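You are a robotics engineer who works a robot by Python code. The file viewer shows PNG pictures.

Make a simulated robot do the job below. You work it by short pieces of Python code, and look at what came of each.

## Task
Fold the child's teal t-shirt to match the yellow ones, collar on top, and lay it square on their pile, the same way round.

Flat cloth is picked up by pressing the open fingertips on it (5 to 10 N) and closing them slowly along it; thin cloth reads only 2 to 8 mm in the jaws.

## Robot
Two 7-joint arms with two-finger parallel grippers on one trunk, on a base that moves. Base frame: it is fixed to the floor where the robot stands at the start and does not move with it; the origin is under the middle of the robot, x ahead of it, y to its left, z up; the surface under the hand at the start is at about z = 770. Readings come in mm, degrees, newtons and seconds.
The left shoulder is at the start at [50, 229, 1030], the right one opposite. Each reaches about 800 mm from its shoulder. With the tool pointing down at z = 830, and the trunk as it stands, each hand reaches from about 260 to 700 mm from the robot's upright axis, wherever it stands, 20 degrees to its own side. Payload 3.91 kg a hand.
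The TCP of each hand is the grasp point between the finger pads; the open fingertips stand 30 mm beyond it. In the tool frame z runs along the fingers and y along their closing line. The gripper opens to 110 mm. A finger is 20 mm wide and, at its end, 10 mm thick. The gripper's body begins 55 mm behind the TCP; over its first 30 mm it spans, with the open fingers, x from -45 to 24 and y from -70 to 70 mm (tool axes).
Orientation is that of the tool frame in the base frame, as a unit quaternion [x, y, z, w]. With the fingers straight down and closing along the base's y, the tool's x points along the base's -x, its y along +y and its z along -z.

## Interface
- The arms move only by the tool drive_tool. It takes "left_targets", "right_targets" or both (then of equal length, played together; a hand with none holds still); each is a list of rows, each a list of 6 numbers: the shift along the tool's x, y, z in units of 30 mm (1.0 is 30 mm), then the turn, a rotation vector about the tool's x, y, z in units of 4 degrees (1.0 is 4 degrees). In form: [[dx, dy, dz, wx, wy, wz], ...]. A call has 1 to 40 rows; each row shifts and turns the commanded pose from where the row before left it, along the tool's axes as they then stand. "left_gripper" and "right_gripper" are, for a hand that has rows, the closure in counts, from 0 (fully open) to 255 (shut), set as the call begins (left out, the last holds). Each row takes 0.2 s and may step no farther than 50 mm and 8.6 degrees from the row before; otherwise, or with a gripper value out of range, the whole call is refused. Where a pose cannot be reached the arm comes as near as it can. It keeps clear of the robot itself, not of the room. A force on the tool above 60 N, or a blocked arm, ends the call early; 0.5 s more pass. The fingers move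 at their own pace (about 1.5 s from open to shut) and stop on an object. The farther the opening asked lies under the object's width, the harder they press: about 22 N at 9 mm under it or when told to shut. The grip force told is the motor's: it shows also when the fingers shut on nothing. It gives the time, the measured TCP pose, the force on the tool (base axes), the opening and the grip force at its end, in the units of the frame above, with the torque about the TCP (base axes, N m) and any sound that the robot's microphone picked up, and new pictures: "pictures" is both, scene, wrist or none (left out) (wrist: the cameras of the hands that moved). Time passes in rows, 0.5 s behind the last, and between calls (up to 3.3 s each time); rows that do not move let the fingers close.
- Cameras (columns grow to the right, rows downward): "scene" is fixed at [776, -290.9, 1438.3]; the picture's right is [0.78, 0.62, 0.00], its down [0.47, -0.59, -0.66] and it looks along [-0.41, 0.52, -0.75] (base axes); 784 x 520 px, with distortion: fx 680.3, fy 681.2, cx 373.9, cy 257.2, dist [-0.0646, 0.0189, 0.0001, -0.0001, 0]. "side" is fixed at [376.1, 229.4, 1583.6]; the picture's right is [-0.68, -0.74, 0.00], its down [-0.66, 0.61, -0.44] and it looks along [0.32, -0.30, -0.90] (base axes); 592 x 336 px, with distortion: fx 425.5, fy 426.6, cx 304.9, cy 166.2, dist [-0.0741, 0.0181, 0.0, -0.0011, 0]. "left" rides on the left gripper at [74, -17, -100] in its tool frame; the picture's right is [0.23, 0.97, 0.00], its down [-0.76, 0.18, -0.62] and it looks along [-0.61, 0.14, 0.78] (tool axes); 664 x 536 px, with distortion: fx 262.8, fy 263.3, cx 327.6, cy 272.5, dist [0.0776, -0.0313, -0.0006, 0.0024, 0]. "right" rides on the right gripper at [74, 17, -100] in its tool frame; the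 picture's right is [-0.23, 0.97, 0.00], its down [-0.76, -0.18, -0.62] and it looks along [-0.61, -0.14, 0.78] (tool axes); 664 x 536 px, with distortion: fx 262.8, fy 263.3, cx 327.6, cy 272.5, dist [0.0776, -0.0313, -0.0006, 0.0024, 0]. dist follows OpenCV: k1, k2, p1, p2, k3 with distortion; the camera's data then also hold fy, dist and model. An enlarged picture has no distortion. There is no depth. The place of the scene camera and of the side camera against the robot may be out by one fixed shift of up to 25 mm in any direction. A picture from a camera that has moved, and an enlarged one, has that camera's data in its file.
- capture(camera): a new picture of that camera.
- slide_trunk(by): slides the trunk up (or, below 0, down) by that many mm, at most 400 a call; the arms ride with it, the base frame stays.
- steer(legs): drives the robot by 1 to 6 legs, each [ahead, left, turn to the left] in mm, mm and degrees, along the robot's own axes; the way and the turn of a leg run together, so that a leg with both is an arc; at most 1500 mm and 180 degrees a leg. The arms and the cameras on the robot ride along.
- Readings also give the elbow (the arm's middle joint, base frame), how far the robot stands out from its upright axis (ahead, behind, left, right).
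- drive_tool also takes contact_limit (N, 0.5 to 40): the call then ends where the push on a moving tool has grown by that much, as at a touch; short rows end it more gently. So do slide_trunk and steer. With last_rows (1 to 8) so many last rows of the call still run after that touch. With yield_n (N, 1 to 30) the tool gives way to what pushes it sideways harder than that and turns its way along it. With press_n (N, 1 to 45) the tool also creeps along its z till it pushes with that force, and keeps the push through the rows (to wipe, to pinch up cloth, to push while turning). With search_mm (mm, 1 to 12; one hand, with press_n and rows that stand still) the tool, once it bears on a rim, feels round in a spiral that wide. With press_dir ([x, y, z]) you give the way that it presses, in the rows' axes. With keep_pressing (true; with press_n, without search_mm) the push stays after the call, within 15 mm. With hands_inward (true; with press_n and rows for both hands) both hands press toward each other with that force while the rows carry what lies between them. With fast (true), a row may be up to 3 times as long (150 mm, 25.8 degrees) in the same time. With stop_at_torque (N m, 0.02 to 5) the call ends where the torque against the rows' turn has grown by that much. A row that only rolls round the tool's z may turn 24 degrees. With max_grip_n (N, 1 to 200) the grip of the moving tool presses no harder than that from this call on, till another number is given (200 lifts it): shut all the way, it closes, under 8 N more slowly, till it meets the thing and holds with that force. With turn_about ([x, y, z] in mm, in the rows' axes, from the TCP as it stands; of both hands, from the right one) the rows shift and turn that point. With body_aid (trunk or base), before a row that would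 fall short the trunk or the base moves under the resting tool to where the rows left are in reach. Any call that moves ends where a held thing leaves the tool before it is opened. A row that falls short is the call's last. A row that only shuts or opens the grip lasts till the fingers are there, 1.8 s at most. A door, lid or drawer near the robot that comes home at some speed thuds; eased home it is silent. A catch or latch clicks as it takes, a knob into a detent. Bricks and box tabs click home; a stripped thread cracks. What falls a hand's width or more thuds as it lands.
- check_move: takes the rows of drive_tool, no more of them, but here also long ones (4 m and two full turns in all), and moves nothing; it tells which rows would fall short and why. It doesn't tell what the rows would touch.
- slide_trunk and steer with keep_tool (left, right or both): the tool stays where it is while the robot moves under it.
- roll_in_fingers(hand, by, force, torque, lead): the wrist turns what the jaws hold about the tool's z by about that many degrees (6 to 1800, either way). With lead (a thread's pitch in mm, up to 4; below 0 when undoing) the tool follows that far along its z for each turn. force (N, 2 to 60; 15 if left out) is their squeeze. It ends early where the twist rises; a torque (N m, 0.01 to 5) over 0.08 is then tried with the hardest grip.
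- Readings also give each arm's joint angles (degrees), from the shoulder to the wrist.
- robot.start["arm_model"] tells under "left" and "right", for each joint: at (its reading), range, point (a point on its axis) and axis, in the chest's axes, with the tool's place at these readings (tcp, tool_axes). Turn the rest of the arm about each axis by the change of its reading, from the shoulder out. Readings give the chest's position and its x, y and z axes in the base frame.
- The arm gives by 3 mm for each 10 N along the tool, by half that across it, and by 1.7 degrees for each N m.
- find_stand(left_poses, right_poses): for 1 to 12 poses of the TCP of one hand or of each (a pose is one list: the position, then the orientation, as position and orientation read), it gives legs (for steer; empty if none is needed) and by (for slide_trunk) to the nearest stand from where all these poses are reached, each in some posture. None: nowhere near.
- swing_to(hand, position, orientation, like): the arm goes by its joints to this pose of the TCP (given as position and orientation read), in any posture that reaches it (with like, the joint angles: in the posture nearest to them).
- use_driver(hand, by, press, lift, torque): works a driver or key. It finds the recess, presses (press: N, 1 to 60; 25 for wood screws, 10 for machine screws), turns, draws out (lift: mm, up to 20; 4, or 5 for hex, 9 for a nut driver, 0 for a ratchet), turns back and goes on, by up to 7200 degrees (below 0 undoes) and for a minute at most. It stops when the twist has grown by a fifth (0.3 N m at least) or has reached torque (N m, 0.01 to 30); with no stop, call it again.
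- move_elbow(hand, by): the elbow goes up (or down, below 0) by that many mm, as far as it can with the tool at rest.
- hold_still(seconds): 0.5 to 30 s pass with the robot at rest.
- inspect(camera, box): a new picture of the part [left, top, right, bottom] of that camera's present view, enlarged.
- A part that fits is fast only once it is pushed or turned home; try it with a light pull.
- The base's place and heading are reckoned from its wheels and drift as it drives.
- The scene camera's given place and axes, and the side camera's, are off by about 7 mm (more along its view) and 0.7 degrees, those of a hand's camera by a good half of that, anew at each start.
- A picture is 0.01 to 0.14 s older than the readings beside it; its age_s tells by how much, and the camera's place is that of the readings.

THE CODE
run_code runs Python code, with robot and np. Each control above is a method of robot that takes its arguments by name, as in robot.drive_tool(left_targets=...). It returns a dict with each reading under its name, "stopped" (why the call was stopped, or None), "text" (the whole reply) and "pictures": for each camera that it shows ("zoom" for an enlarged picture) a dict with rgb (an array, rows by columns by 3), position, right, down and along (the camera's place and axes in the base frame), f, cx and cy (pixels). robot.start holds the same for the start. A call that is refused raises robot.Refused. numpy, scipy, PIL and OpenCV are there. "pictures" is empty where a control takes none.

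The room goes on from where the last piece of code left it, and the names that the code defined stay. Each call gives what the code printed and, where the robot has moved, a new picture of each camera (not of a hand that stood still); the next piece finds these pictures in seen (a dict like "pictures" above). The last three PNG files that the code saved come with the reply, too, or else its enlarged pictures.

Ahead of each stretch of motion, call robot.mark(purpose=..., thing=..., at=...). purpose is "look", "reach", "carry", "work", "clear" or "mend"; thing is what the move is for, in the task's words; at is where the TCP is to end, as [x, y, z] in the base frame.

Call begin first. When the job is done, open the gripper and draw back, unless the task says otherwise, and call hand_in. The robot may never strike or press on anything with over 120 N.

Request:
begin()

```text
The code runs in /workdir/runs/start0.
clock: 0.0
left_position: [401.6, 230.2, 1008.3]
left_orientation: [-0.001, 1.0, 0.0, 0.0]
left_force: [0.2, -1.1, -0.6]
left_moment: [-0.01, 0.0, -0.01]
left_opening: 109.8
left_grasp_force: 0.1
left_joint angles: [97.9, 50.9, -67.6, 108.2, -75.2, 115.2, -118.3]
left_elbow: [258.4, 459.7, 1065.5]
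right_position: [400.0, -117.5, 1035.3]
right_orientation: [0.0, 1.0, 0.001, 0.0]
right_force: [0.2, -0.1, 0.5]
right_moment: [0.0, 0.01, 0.01]
right_opening: 110.1
right_grasp_force: 0.0
right_joint angles: [101.7, 31.4, -67.6, 101.8, -72.9, 115.2, -103.7]
right_elbow: [313.8, -375.6, 1095.1]
trunk travel left (down, up): [-250.0, 253.0]
robot x, y, heading: [2.6, 0.5, -0.0]
stands out: [448.0, 295.0, 528.0, 442.0]
chest position: [1.5, 1.1, 1030.1]
chest axes: [[1.0, 0.0, 0.0], [0.0, 1.0, 0.0], [0.0, 0.0, 1.0]]
at 0 s; pictures: scene, right, left, side
```

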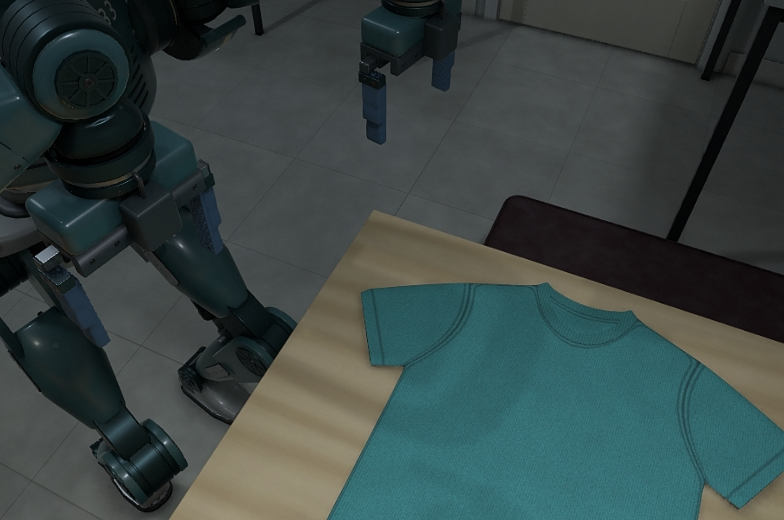

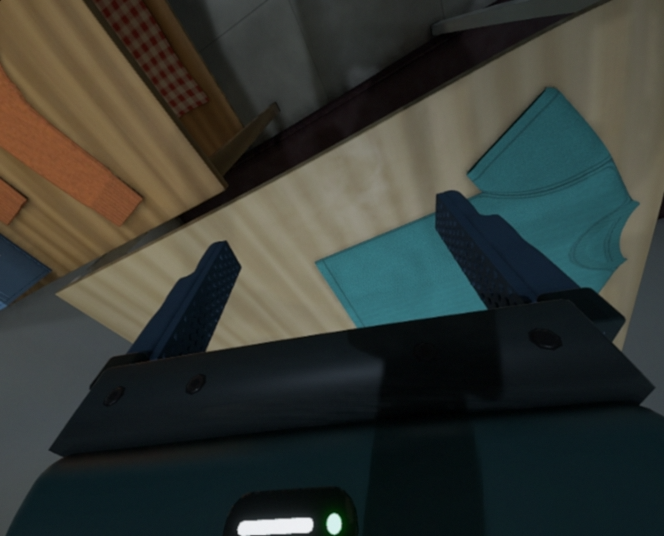

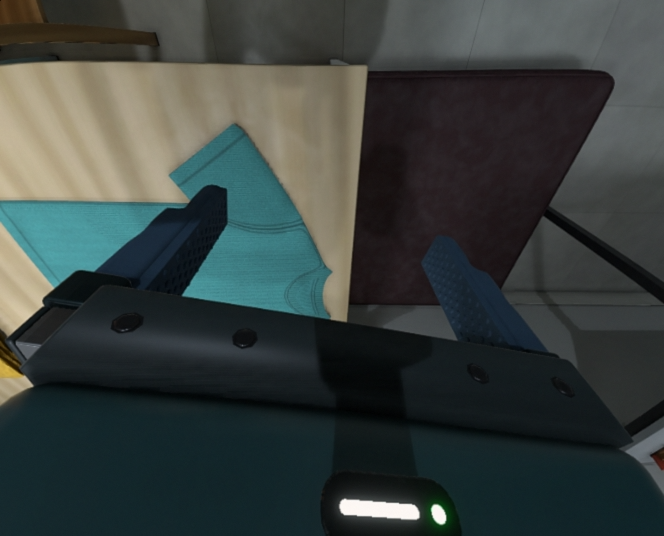

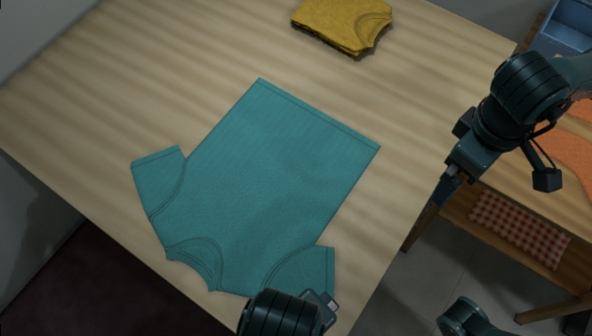

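```python
import cv2, json
from PIL import Image
S=robot.start
print(S.keys())
for k,p in S['pictures'].items():
    print(k,{a:(b if a!='rgb' else b.shape) for a,b in p.items()})
print(json.dumps(S['arm_model'],default=str)[:3000])
r=robot.inspect(camera='side',box=[270,0,410,80])
print(r['text'])
Image.fromarray(r['pictures']['zoom']['rgb']).save('z1.png')
print({a:(b if a!='rgb' else b.shape) for a,b in r['pictures']['zoom'].items()})
```

```text
dict_keys(['stopped', 'text', 'clock', 'left_position', 'left_orientation', 'left_force', 'left_moment', 'left_opening', 'left_grasp_force', 'left_joint angles', 'left_elbow', 'right_position', 'right_orientation', 'right_force', 'right_moment', 'right_opening', 'right_grasp_force', 'right_joint angles', 'right_elbow', 'trunk travel left (down, up)', 'robot x, y, heading', 'stands out', 'chest position', 'chest axes', 'pictures', 'arm_model'])
scene {'position': array([ 776. , -290.9, 1438.3]), 'right': array([0.7819, 0.6234, 0.    ]), 'down': array([ 0.4672, -0.586 , -0.6621]), 'along': array([-0.4127,  0.5177, -0.7494]), 'f': 680.3, 'cx': 373.9, 'cy': 257.2, 'fy': 681.2, 'dist': array([-0.0646,  0.0189,  0.0001, -0.0001,  0.    ]), 'model': 'radial', 'age_s': 0.093, 'rgb': (520, 784, 3)}
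right {'position': array([ 325.9, -101. , 1135.7]), 'right': array([ 2.265e-01,  9.740e-01, -9.000e-04]), 'down': array([ 0.7614, -0.1765,  0.6239]), 'along': array([ 0.6075, -0.142 , -0.7815]), 'f': 262.8, 'cx': 327.6, 'cy': 272.5, 'fy': 263.3, 'dist': array([ 0.0776, -0.0313, -0.0006,  0.0024,  0.    ]), 'model': 'radial', 'age_s': 0.034, 'rgb': (536, 664, 3)}
left {'position': array([ 328.9,  211.8, 1108.8]), 'right': array([-0.2287,  0.9735,  0.001 ]), 'down': array([0.7611, 0.1782, 0.6236]), 'along': array([ 0.607 ,  0.1434, -0.7817]), 'f': 262.8, 'cx': 327.6, 'cy': 272.5, 'fy': 263.3, 'dist': array([ 0.0776, -0.0313, -0.0006,  0.0024,  0.    ]), 'model': 'radial', 'age_s': 0.019, 'rgb': (536, 664, 3)}
side {'position': array([ 376.1,  229.4, 1583.6]), 'right': array([-0.6763, -0.7367,  0.    ]), 'down': array([-0.6616,  0.6073, -0.4398]), 'along': array([ 0.324 , -0.2974, -0.8981]), 'f': 425.5, 'cx': 304.9, 'cy': 166.2, 'fy': 426.6, 'dist': array([-0.0741,  0.0181,  0.    , -0.0011,  0.    ]), 'model': 'radial', 'age_s': 0.079, 'rgb': (336, 592, 3)}
{"left": {"at": [97.93, 50.89, -67.63, 108.18, -75.23, 115.16, -118.33], "range": [[-66.0, 170.0], [-23.0, 147.0], [-147.0, 147.0], [2.0, 144.0], [-164.0, 164.0], [-115.0, 115.0], [-172.0, 172.0]], "point": [[50.0, 164.6, 0.0], [50.0, 229.0, 0.0], [108.1, 301.2, 8.1], [256.8, 457.9, 36.5], [314.1, 392.5, 81.9], [402.0, 230.1, 168.6], [402.0, 230.1, 113.6]], "axis": [[0.0, -1.0, 0.0], [-0.1379, 0.0, 0.9904], [-0.6248, -0.776, -0.087], [0.42, -0.2401, -0.8752], [-0.4305, 0.7963, -0.425], [0.8796, 0.4757, 0.0003], [-0.0002, -0.0003, 1.0]], "slides": [false, false, false, false, false, false, false], "tcp": [402.0, 230.2, -21.4], "tool_axes": [[-1.0, -0.0013, -0.0002], [-0.0013, 1.0, 0.0003], [0.0002, 0.0003, -1.0]]}, "right":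 {"at": [101.75, 31.39, -67.63, 101.78, -72.88, 115.16, -103.74], "range": [[-66.0, 170.0], [-23.0, 147.0], [-147.0, 147.0], [2.0, 144.0], [-164.0, 164.0], [-115.0, 115.0], [-172.0, 172.0]], "point": [[50.0, -164.6, 0.0], [50.0, -229.0, 0.0], [127.7, -277.4, 16.2], [317.0, -374.7, 63.3], [355.6, -297.3, 109.4], [399.5, -117.9, 196.2], [399.5, -117.9, 141.2]], "axis": [[0.0, -1.0, 0.0], [0.2036, 0.0, -0.979], [0.8357, -0.5209, 0.1738], [-0.3824, -0.3249, 0.865], [0.2151, 0.8791, 0.4252], [-0.9714, 0.2376, 0.0001], [-0.0001, 0.0001, -1.0]], "slides": [false, false, false, false, false, false, false], "tcp": [399.5, -117.9, 6.2], "tool_axes": [[-1.0, 0.0002, 0.0001], [0.0002, 1.0, 0.0001], [-0.0001, 0.0001, -1.0]]}}
4.07 times; it has an f, cx and cy of its own
{'position': array([ 376.1,  229.4, 1583.6]), 'right': array([-0.6763, -0.7367,  0.    ]), 'down': array([-0.6616,  0.6073, -0.4398]), 'along': array([ 0.324 , -0.2974, -0.8981]), 'f': 1731.6, 'cx': 150.1, 'cy': 685.6, 'age_s': 0.079, 'rgb': (335, 592, 3)}
at 0 s; pictures: z1.png
```

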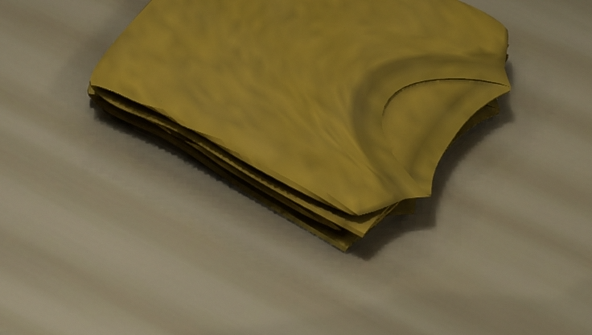

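```python
def proj(p,P):
    P=np.asarray(P,float); d=P-p['position']
    x=d@p['right']; y=d@p['down']; z=d@p['along']
    x=x/z;y=y/z
    if 'dist' in p and p['dist'] is not None:
        k1,k2,p1,p2,k3=p['dist']; r2=x*x+y*y
        s=1+k1*r2+k2*r2*r2+k3*r2**3
        x,y=x*s+2*p1*x*y+p2*(r2+2*x*x), y*s+p1*(r2+2*y*y)+2*p2*x*y
    return np.stack([p['f']*x+p['cx'],p.get('fy',p['f'])*y+p['cy']],-1)
def ray(p,uv):
    uv=np.asarray(uv,float).reshape(-1,1,2)
    K=np.array([[p['f'],0,p['cx']],[0,p.get('fy',p['f']),p['cy']],[0,0,1]])
    d=np.array(p['dist']) if p.get('dist') is not None else np.zeros(5)
    n=cv2.undistortPointsIter(uv,K,d,None,None,(cv2.TERM_CRITERIA_COUNT|cv2.TERM_CRITERIA_EPS,100,1e-9)).reshape(-1,2)
    return n[:,:1]*p['right']+n[:,1:]*p['down']+p['along']
def onz(p,uv,z=770):
    r=ray(p,uv); t=(z-p['position'][2])/r[:,2]
    return p['position']+r*t[:,None]
def ortho(p,z=770,xr=(250,1050),yr=(-650,350),s=1.0,grid=True,gain=1.0):
    # up = +x, left = +y
    xs=np.arange(xr[1],xr[0],-1/s); ys=np.arange(yr[1],yr[0],-1/s)
    X,Y=np.meshgrid(xs,ys,indexing='ij')
    P=np.stack([X,Y,np.full_like(X,z)],-1)
    uv=proj(p,P).astype(np.float32)
    d=P-p['position']; zz=d@p['along']
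    bad=(zz<=1)|(np.hypot(d@p['right'],d@p['down'])/np.maximum(zz,1)>1.7)
    uv[bad]=-10
    im=cv2.remap(p['rgb'],uv[...,0],uv[...,1],cv2.INTER_CUBIC)
    im=np.clip(im.astype(float)*gain,0,255).astype(np.uint8)
    if grid:
        ov=im.copy()
        st=50
        for x in range(int(np.ceil(xr[0]/st))*st,int(xr[1]),st):
            r=int(round((xr[1]-x)*s)); cv2.line(ov,(0,r),(im.shape[1],r),(255,255,255),1)
        for y in range(int(np.ceil(yr[0]/st))*st,int(yr[1]),st):
            c=int(round((yr[1]-y)*s)); cv2.line(ov,(c,0),(c,im.shape[0]),(255,255,255),1)
        im=cv2.addWeighted(im,0.8,ov,0.2,0)
        for x in range(int(np.ceil(xr[0]/st))*st,int(xr[1]),st):
            r=int(round((xr[1]-x)*s)); cv2.putText(im,str(x),(2,r-2),0,0.4,(255,60,60),1)
        for y in range(int(np.ceil(yr[0]/st))*st,int(yr[1]),st):
            c=int(round((yr[1]-y)*s)); cv2.putText(im,str(y),(c+2,12),0,0.35,(255,60,60),1)
    return im
def save(im,n): Image.fromarray(im).save(n)
P0=S['pictures']
save(ortho(P0['side'],xr=(250,1150),yr=(-750,350)),'o1.png')
save(ortho(P0['scene'],xr=(250,1150),yr=(-750,350)),'o2.png')
save(np.vstack([ortho(P0['left'],xr=(250,1150),yr=(-750,350),s=.7),ortho(P0['right'],xr=(250,1150),yr=(-750,350),s=.7)]),'o3.png')
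```

```text
at 0 s; pictures: o1.png, o2.png, o3.png
```

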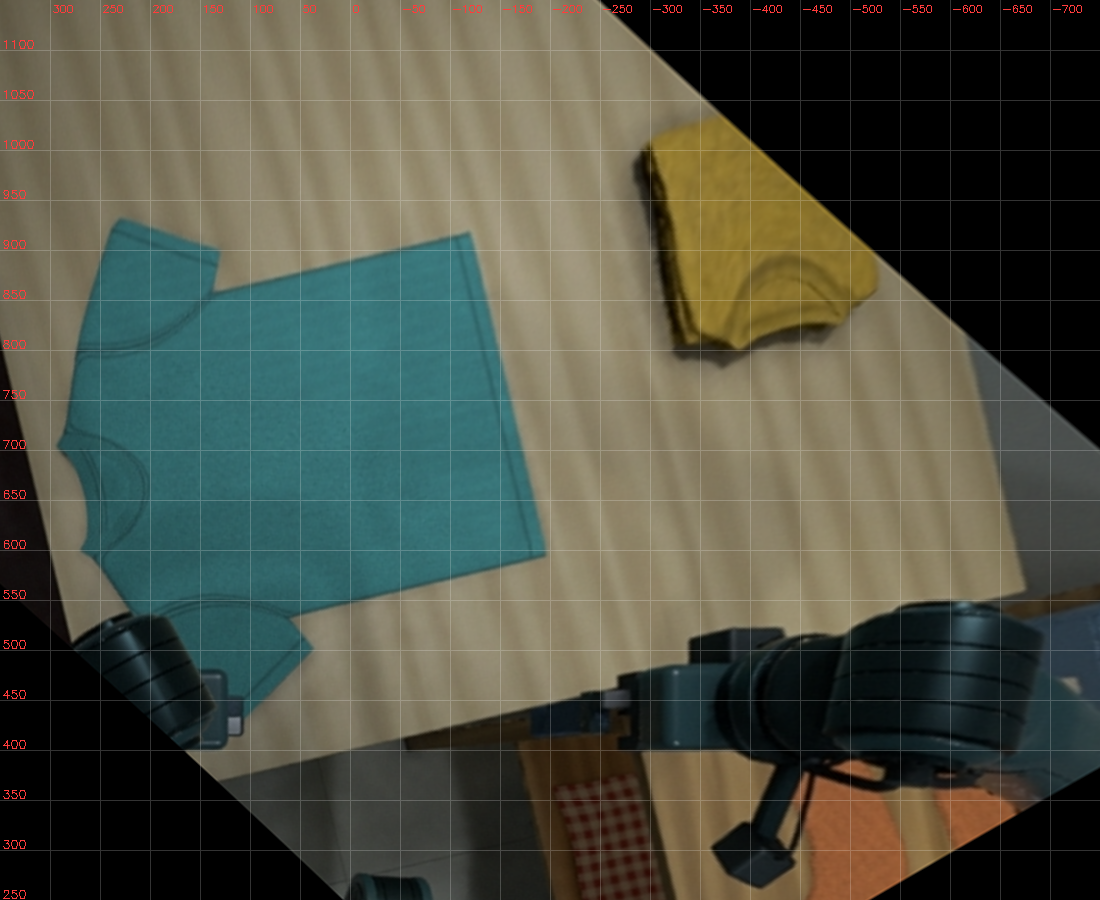

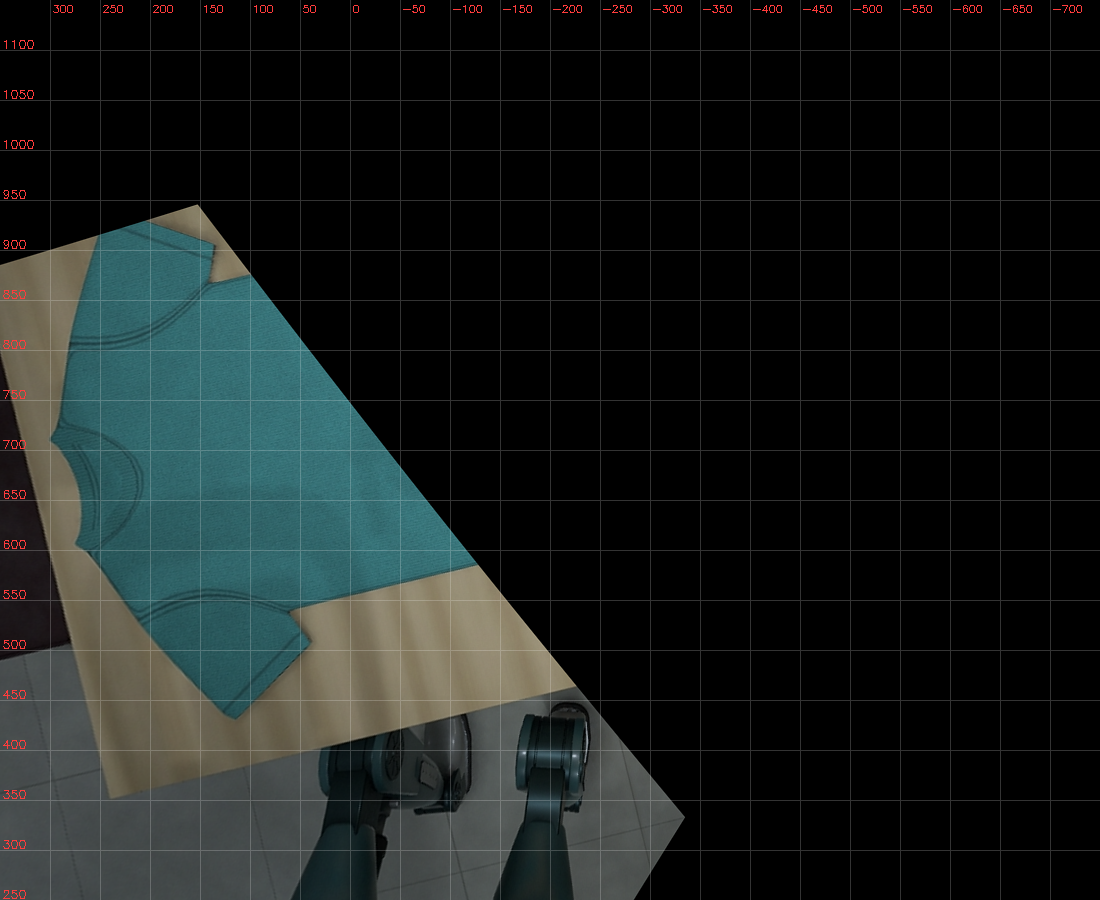

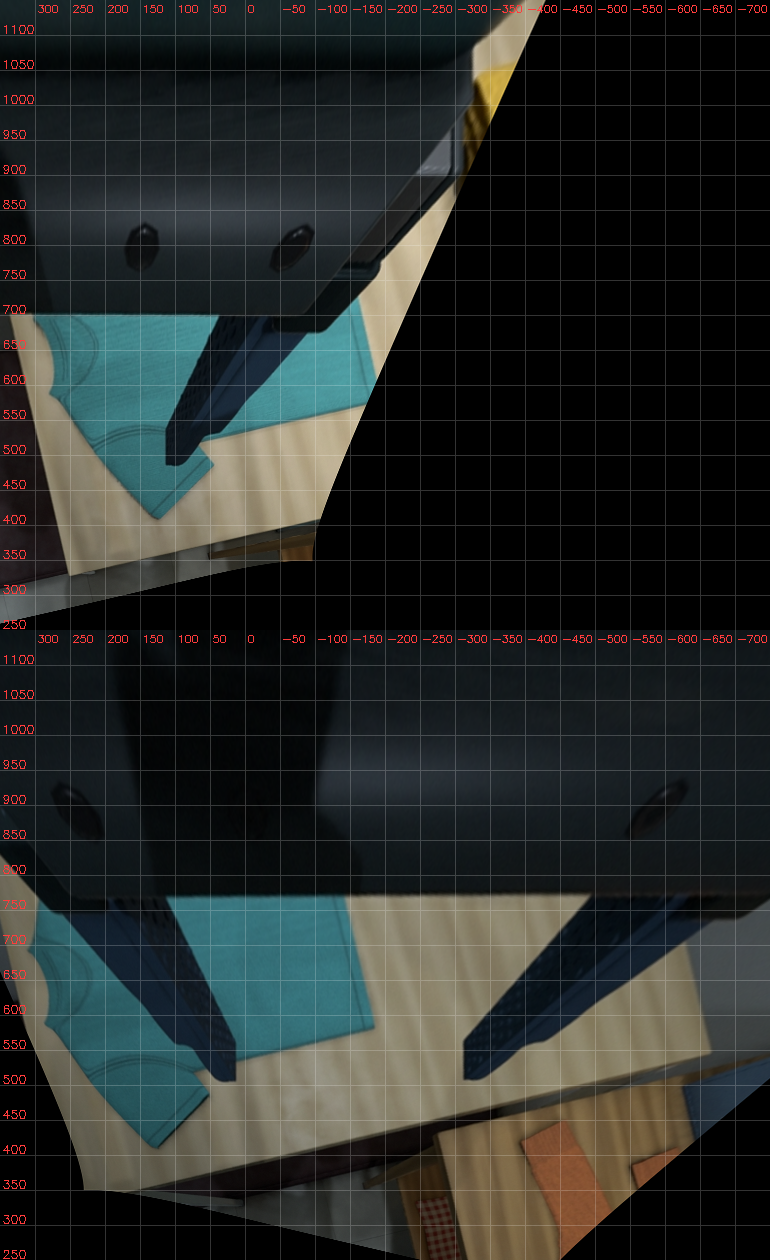

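```python
def zoom(cam,box,name,gain=1.0):
    r=robot.inspect(camera=cam,box=box); p=r['pictures']['zoom']
    save(np.clip(p['rgb'].astype(float)*gain,0,255).astype(np.uint8),name); return p
za=zoom('scene',[510,260,680,375],'z1.png',1.6)
zb=zoom('side',[320,10,405,68],'z2.png',1.6)
zc=zoom('side',[280,5,370,62],'z3.png',2)
```

```text
at 0 s; pictures: z1.png, z2.png, z3.png
```

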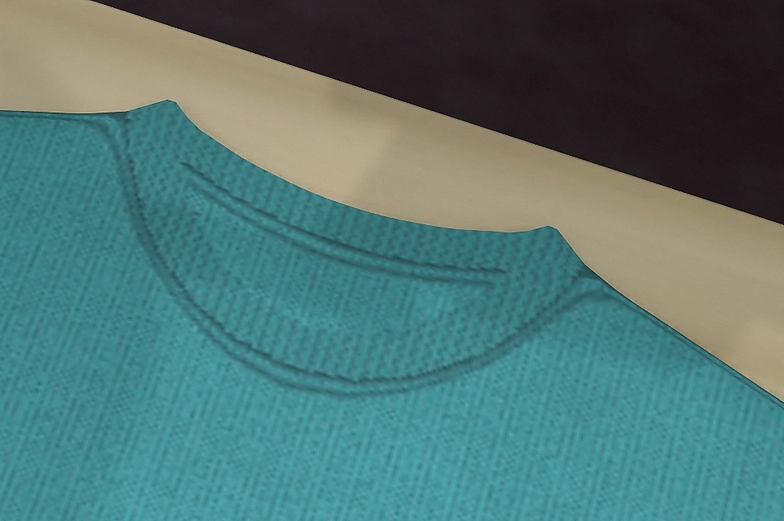

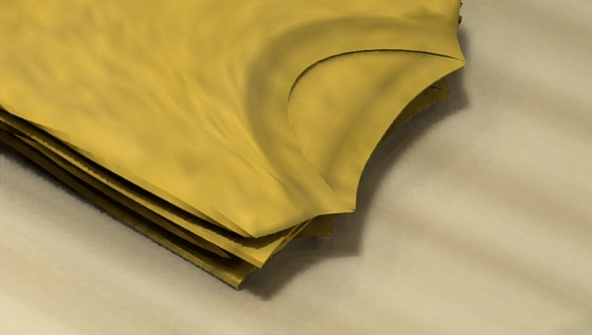

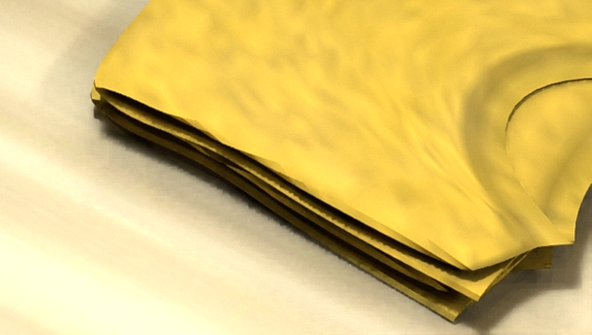

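```python
za=zoom('side',[155,225,245,300],'z1.png',1.8)
zb=zoom('right',[450,70,580,200],'z2.png',1.8)
zc=zoom('left',[260,240,360,330],'z3.png',1.3)
```

```text
at 0 s; pictures: z1.png, z2.png, z3.png
```

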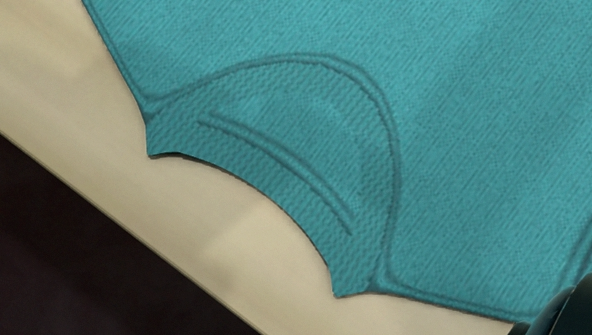

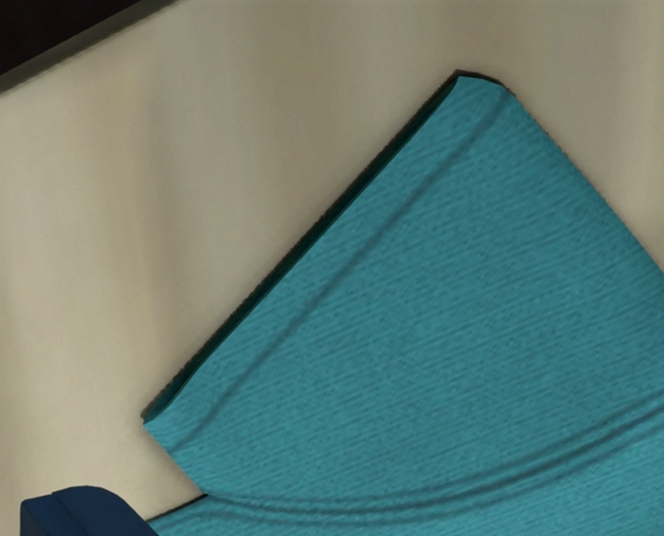

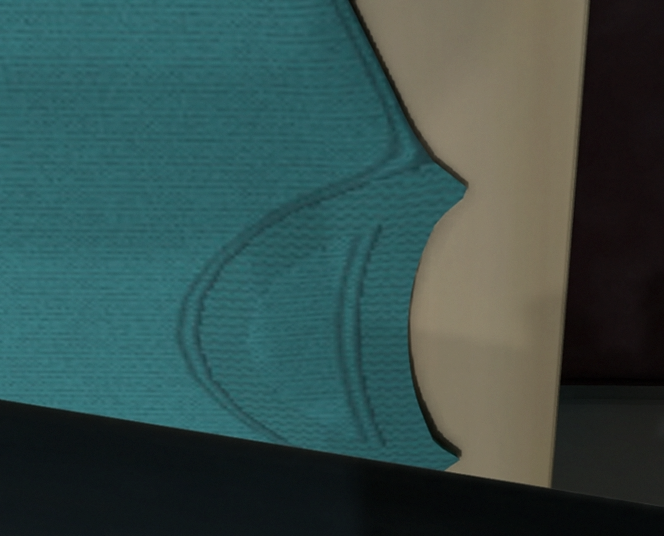

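```python
za=zoom('scene',[670,430,784,520],'z4.png',1.8)
zb=zoom('right',[300,235,390,335],'z5.png',1.8)
zc=zoom('right',[550,185,650,290],'z6.png',1.8)
```

```text
at 0 s; pictures: z4.png, z5.png, z6.png
```

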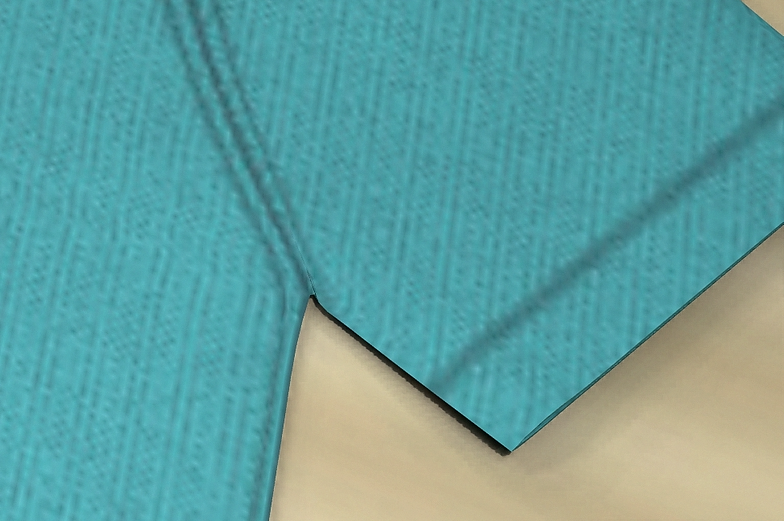

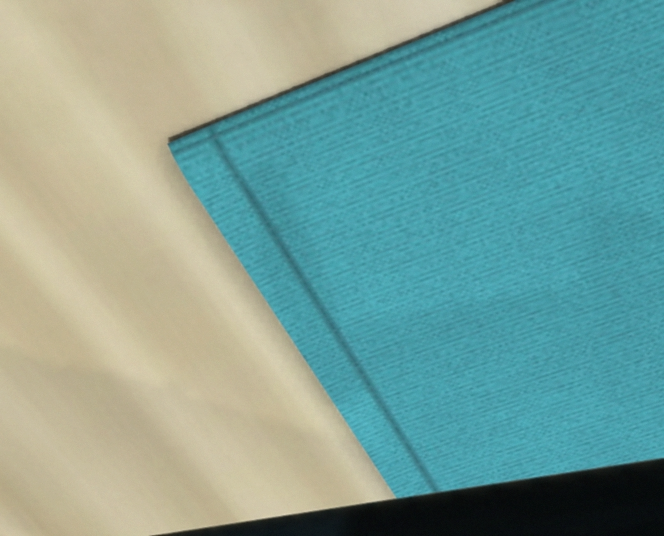

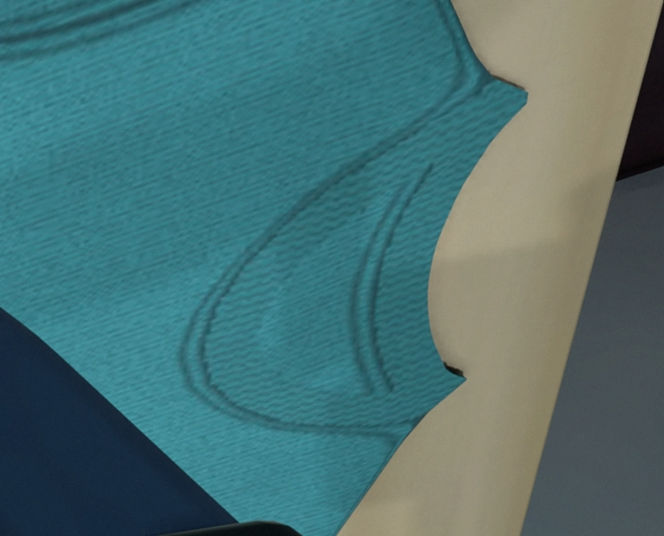

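```python
save(np.clip(cv2.resize(P0['scene']['rgb'],None,fx=1.6,fy=1.6,interpolation=cv2.INTER_CUBIC).astype(float)*2.2,0,255).astype(np.uint8),'z1.png')
save(np.clip(cv2.resize(P0['side']['rgb'],None,fx=2.2,fy=2.2,interpolation=cv2.INTER_CUBIC).astype(float)*1.6,0,255).astype(np.uint8),'z2.png')
save(np.clip(np.hstack([P0['left']['rgb'],P0['right']['rgb']]).astype(float)*1.8,0,255).astype(np.uint8),'z3.png')
for z in (0,50,100,300,500):
    print(z,onz(P0['scene'],[[235,420],[180,375],[140,505],[185,455],[290,320]],z).round())
```

```text
0 [[  46.  103.    0.]
 [-148.  103.    0.]
 [  34. -170.    0.]
 [  22.  -30.    0.]
 [ -51.  395.    0.]]
50 [[  72.   89.   50.]
 [-116.   89.   50.]
 [  59. -174.   50.]
 [  48.  -39.   50.]
 [ -22.  371.   50.]]
100 [[  97.   75.  100.]
 [ -84.   76.  100.]
 [  85. -178.  100.]
 [  74.  -48.  100.]
 [   6.  347.  100.]]
300 [[ 198.   21.  300.]
 [  44.   21.  300.]
 [ 188. -195.  300.]
 [ 179.  -85.  300.]
 [ 121.  252.  300.]]
500 [[ 300.  -34.  500.]
 [ 173.  -34.  500.]
 [ 292. -212.  500.]
 [ 284. -121.  500.]
 [ 236.  157.  500.]]
at 0 s; pictures: z1.png, z2.png, z3.png
```

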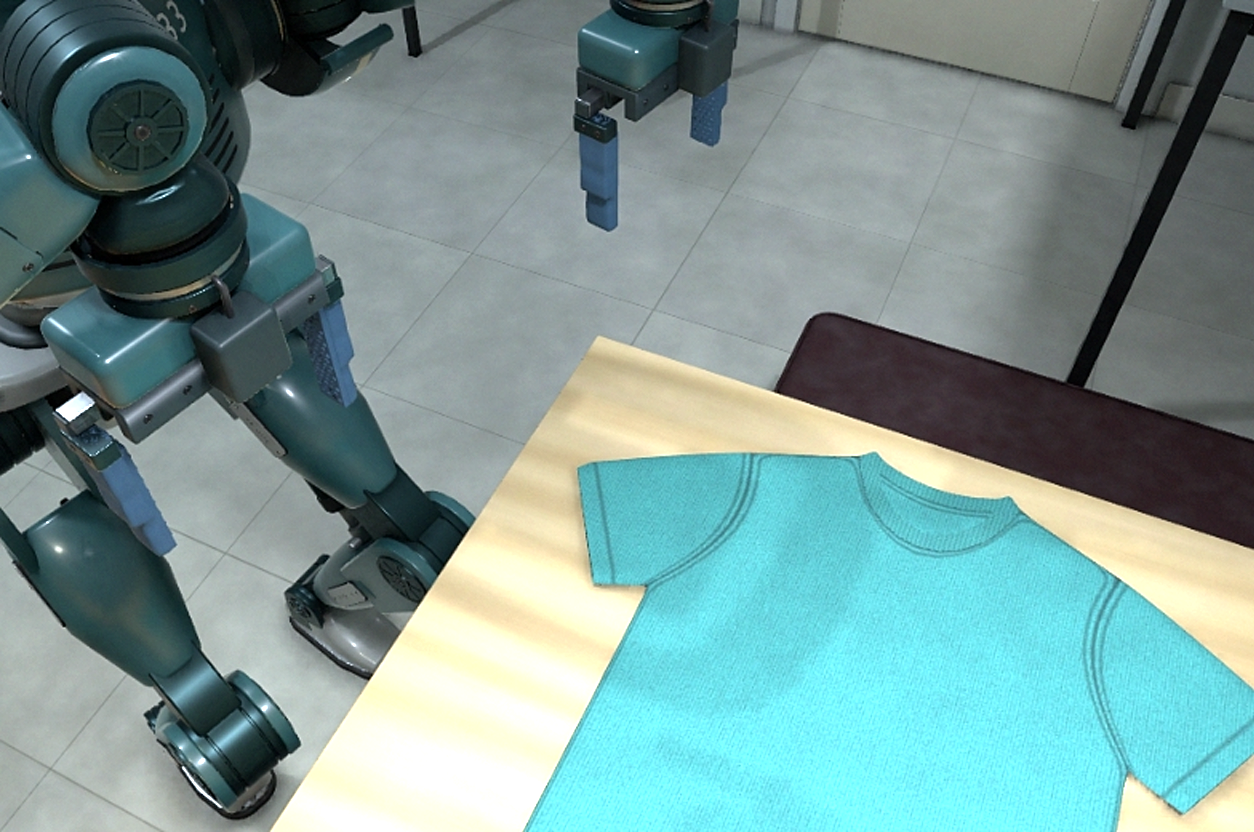

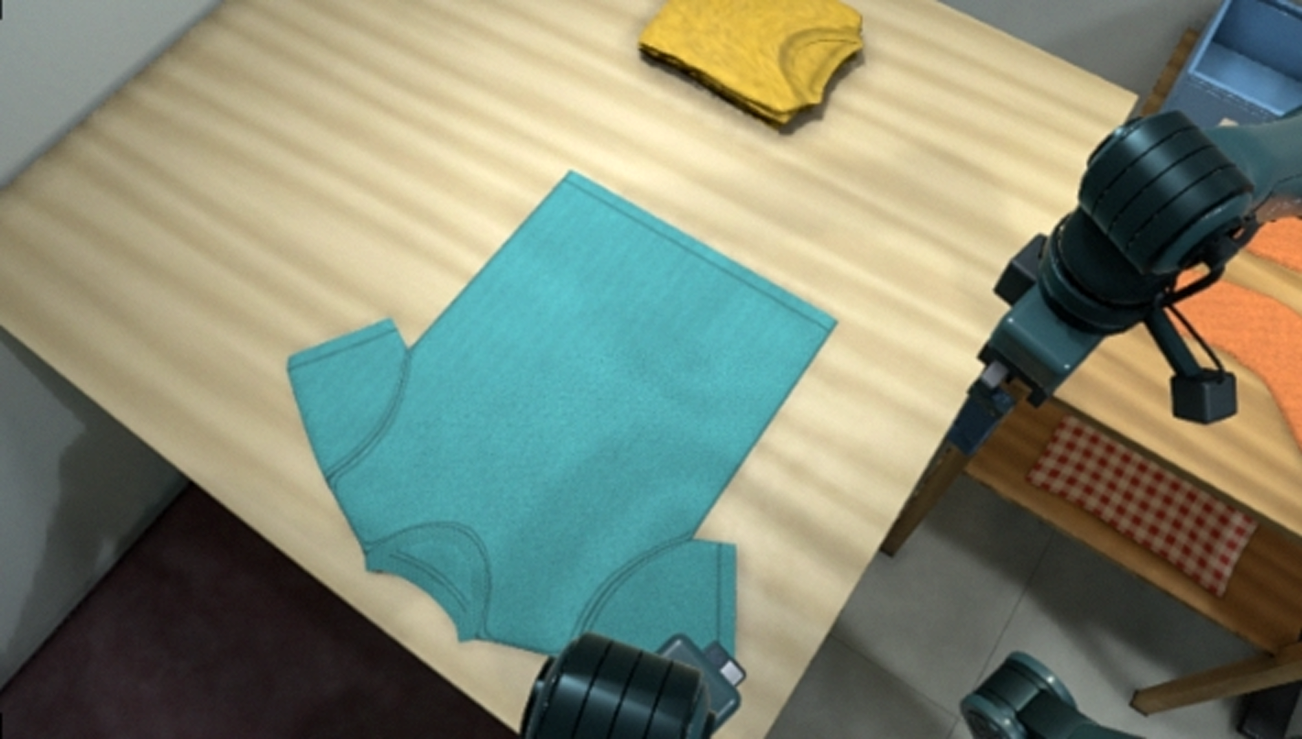

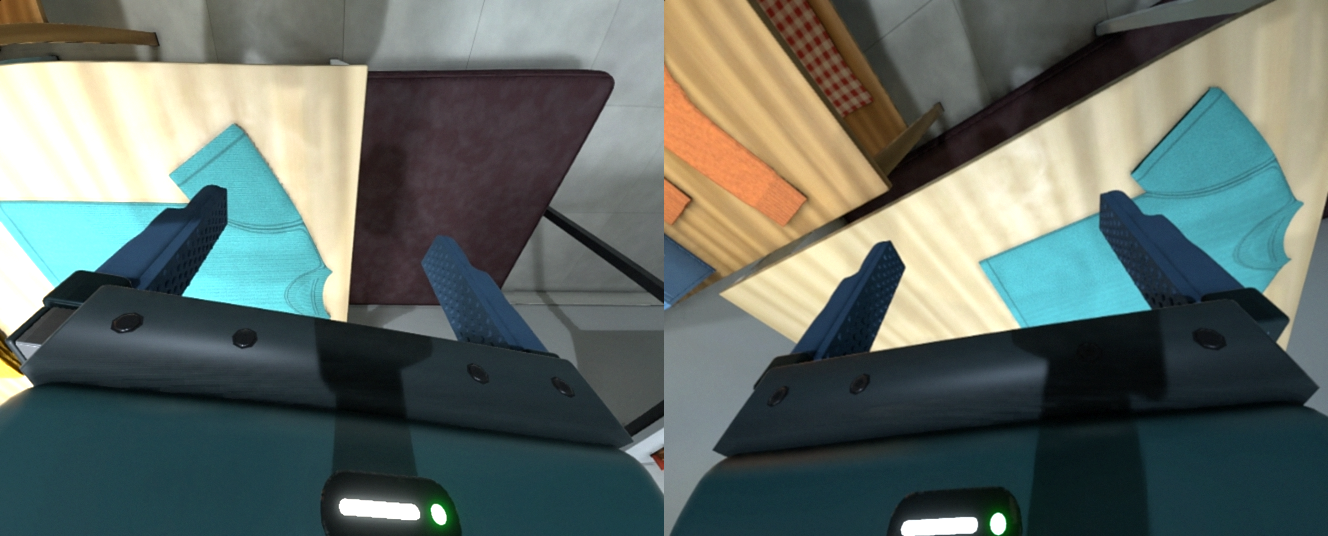

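```python
from scipy.spatial.transform import Rotation as Rot
from scipy.optimize import least_squares
def tealmask(rgb):
    h=cv2.cvtColor(rgb,cv2.COLOR_RGB2HSV)
    return ((h[...,0]>80)&(h[...,0]<100)&(h[...,1]>70)&(h[...,2]>45)).astype(np.uint8)
def crops(p,pts,w=16,k=8,gain=1.5):
    out=[]
    for (u,v) in pts:
        M=np.array([[k,0,-(u-w)*k],[0,k,-(v-w)*k]],float)
        im=cv2.warpAffine(p['rgb'],M,(2*w*k,2*w*k),flags=cv2.INTER_CUBIC)
        im=np.clip(im*float(gain),0,255).astype(np.uint8)
        cv2.drawMarker(im,(w*k,w*k),(255,0,0),cv2.MARKER_CROSS,12,1)
        cv2.putText(im,f'{u},{v}',(2,12),0,.45,(255,255,0),1)
        out.append(im)
    while len(out)%5: out.append(np.zeros_like(out[0]))
    return np.vstack([np.hstack(out[i:i+5]) for i in range(0,len(out),5)])
F={'scene':{'cuffNt':(361,292),'cuffNb':(371,365),'pitN':(404,366),'colN':(547,282),'colF':(631,311),'pitF':(705,484),'cuffFb':(738,508),'tabL':(373,210)},
'side':{'cuffNb':(334,248),'pitN':(315,245),'colN':(209,291),'colF':(167,259),'pitF':(186,159),'cuffFb':(178,145),'cuffFt':(131,162),'hemF':(259,78),'hemN':(380,146),'tabR':(517,43)},
'left':{'cuffNt':(236,124),'cuffNb':(169,175),'colN':(331,271),'colF':(330,316),'tabL':(367,66)},
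'right':{'cuffNt':(549,86),'cuffNb':(467,176),'pitN':(481,191),'colN':(638,204),'colF':(628,259),'hemN':(315,262),'tabR':(55,293)}}
save(crops(P0['scene'],F['scene'].values()),'z1.png')
save(crops(P0['side'],F['side'].values()),'z2.png')
save(np.vstack([crops(P0['left'],F['left'].values(),gain=1.1),crops(P0['right'],F['right'].values())]),'z3.png')
```

```text
at 0 s; pictures: z1.png, z2.png, z3.png
```

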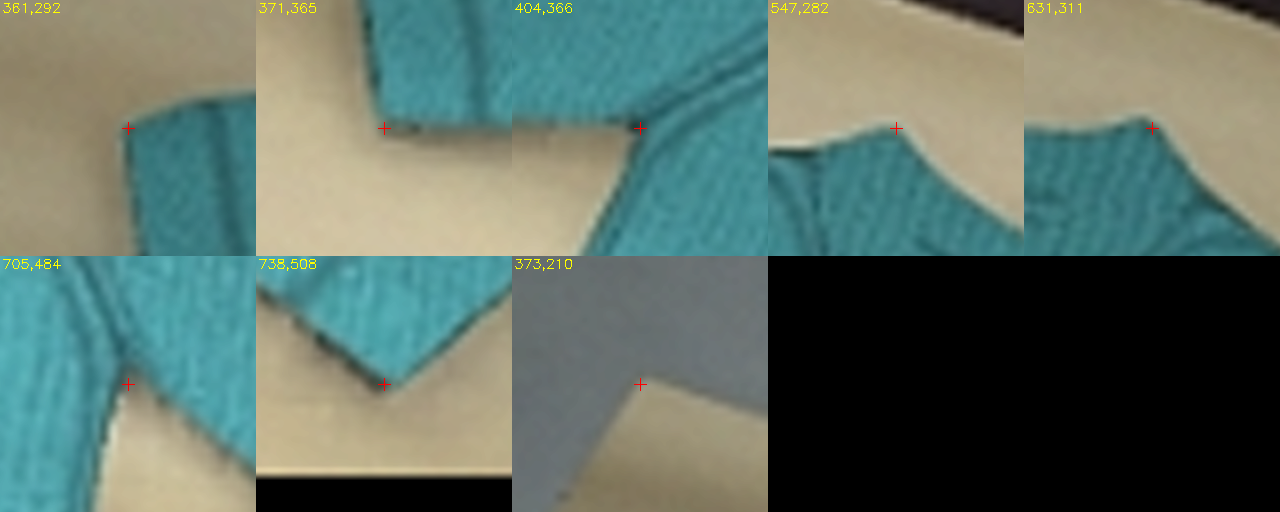

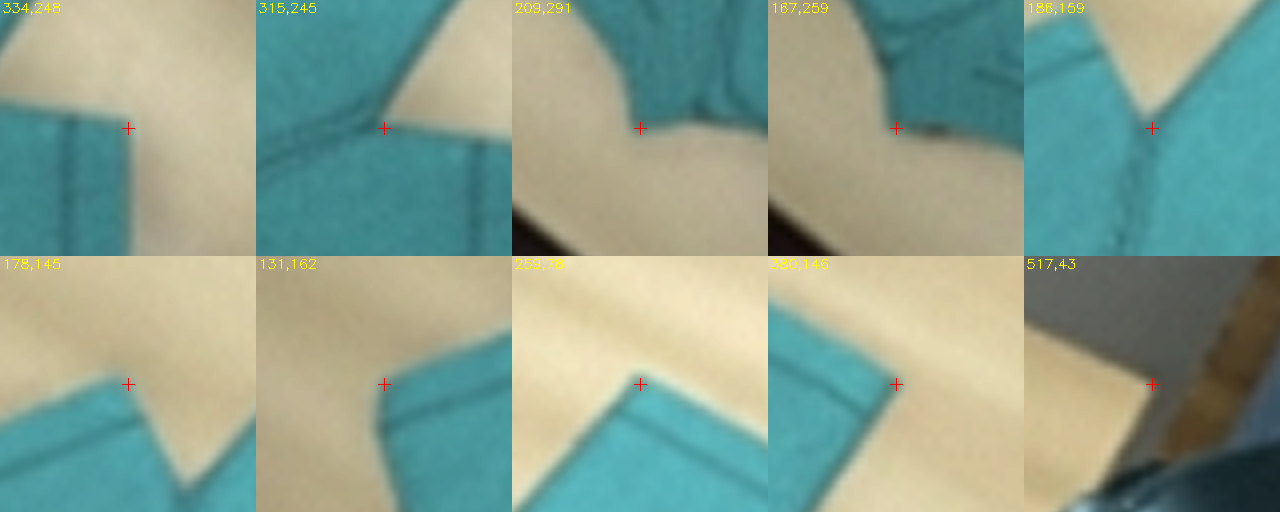

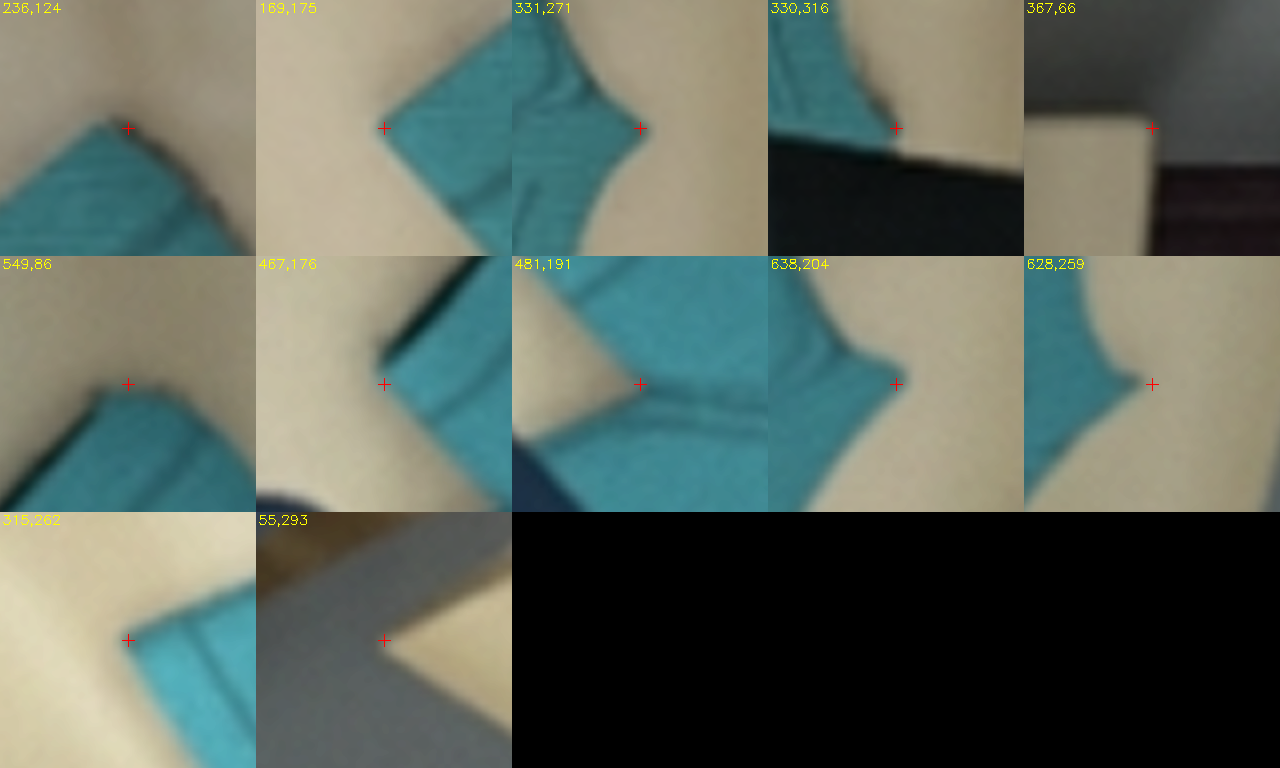

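```python
def pose(r,h):
    return np.array(r[h+'_position'],float),Rot.from_quat(r[h+'_orientation']).as_matrix()
def tipcorners(r,h):
    p,R=pose(r,h); o=r[h+'_opening']/2; out={}
    for s in (-1,1):
        for x in (-10,10):
            for y in (o,o+10):
                out[(s,x,round(y))]=p+R@np.array([x,s*y,30])
    return out
def showpts(p,pts,box,k=6,gain=2.0):
    l,t,r_,b=box
    M=np.array([[k,0,-l*k],[0,k,-t*k]],float)
    im=cv2.warpAffine(p['rgb'],M,((r_-l)*k,(b-t)*k),flags=cv2.INTER_CUBIC)
    im=np.clip(im*float(gain),0,255).astype(np.uint8)
    for P in pts:
        u,v=proj(p,P); cv2.drawMarker(im,(int((u-l)*k),int((v-t)*k)),(255,0,0),cv2.MARKER_CROSS,8,1)
    cv2.putText(im,f'{l},{t} x{k}',(2,12),0,.45,(255,255,0),1)
    return im
L=list(tipcorners(S,'left').values()); Rr=list(tipcorners(S,'right').values())
save(np.hstack([showpts(P0['scene'],L,[350,50,470,160]),showpts(P0['scene'],Rr,[70,290,130,400])]),'z1.png')
save(np.hstack([showpts(P0['scene'],Rr,[170,190,250,280]),showpts(P0['side'],Rr,[400,150,480,240])]),'z2.png')
save(np.vstack([np.hstack([showpts(P0['left'],L,[180,170,250,230],8),showpts(P0['left'],L,[405,220,475,280],8)]),np.hstack([showpts(P0['right'],Rr,[190,225,260,285],8),showpts(P0['right'],Rr,[415,175,485,235],8)])]),'z3.png')
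```

```text
at 0 s; pictures: z1.png, z2.png, z3.png
```

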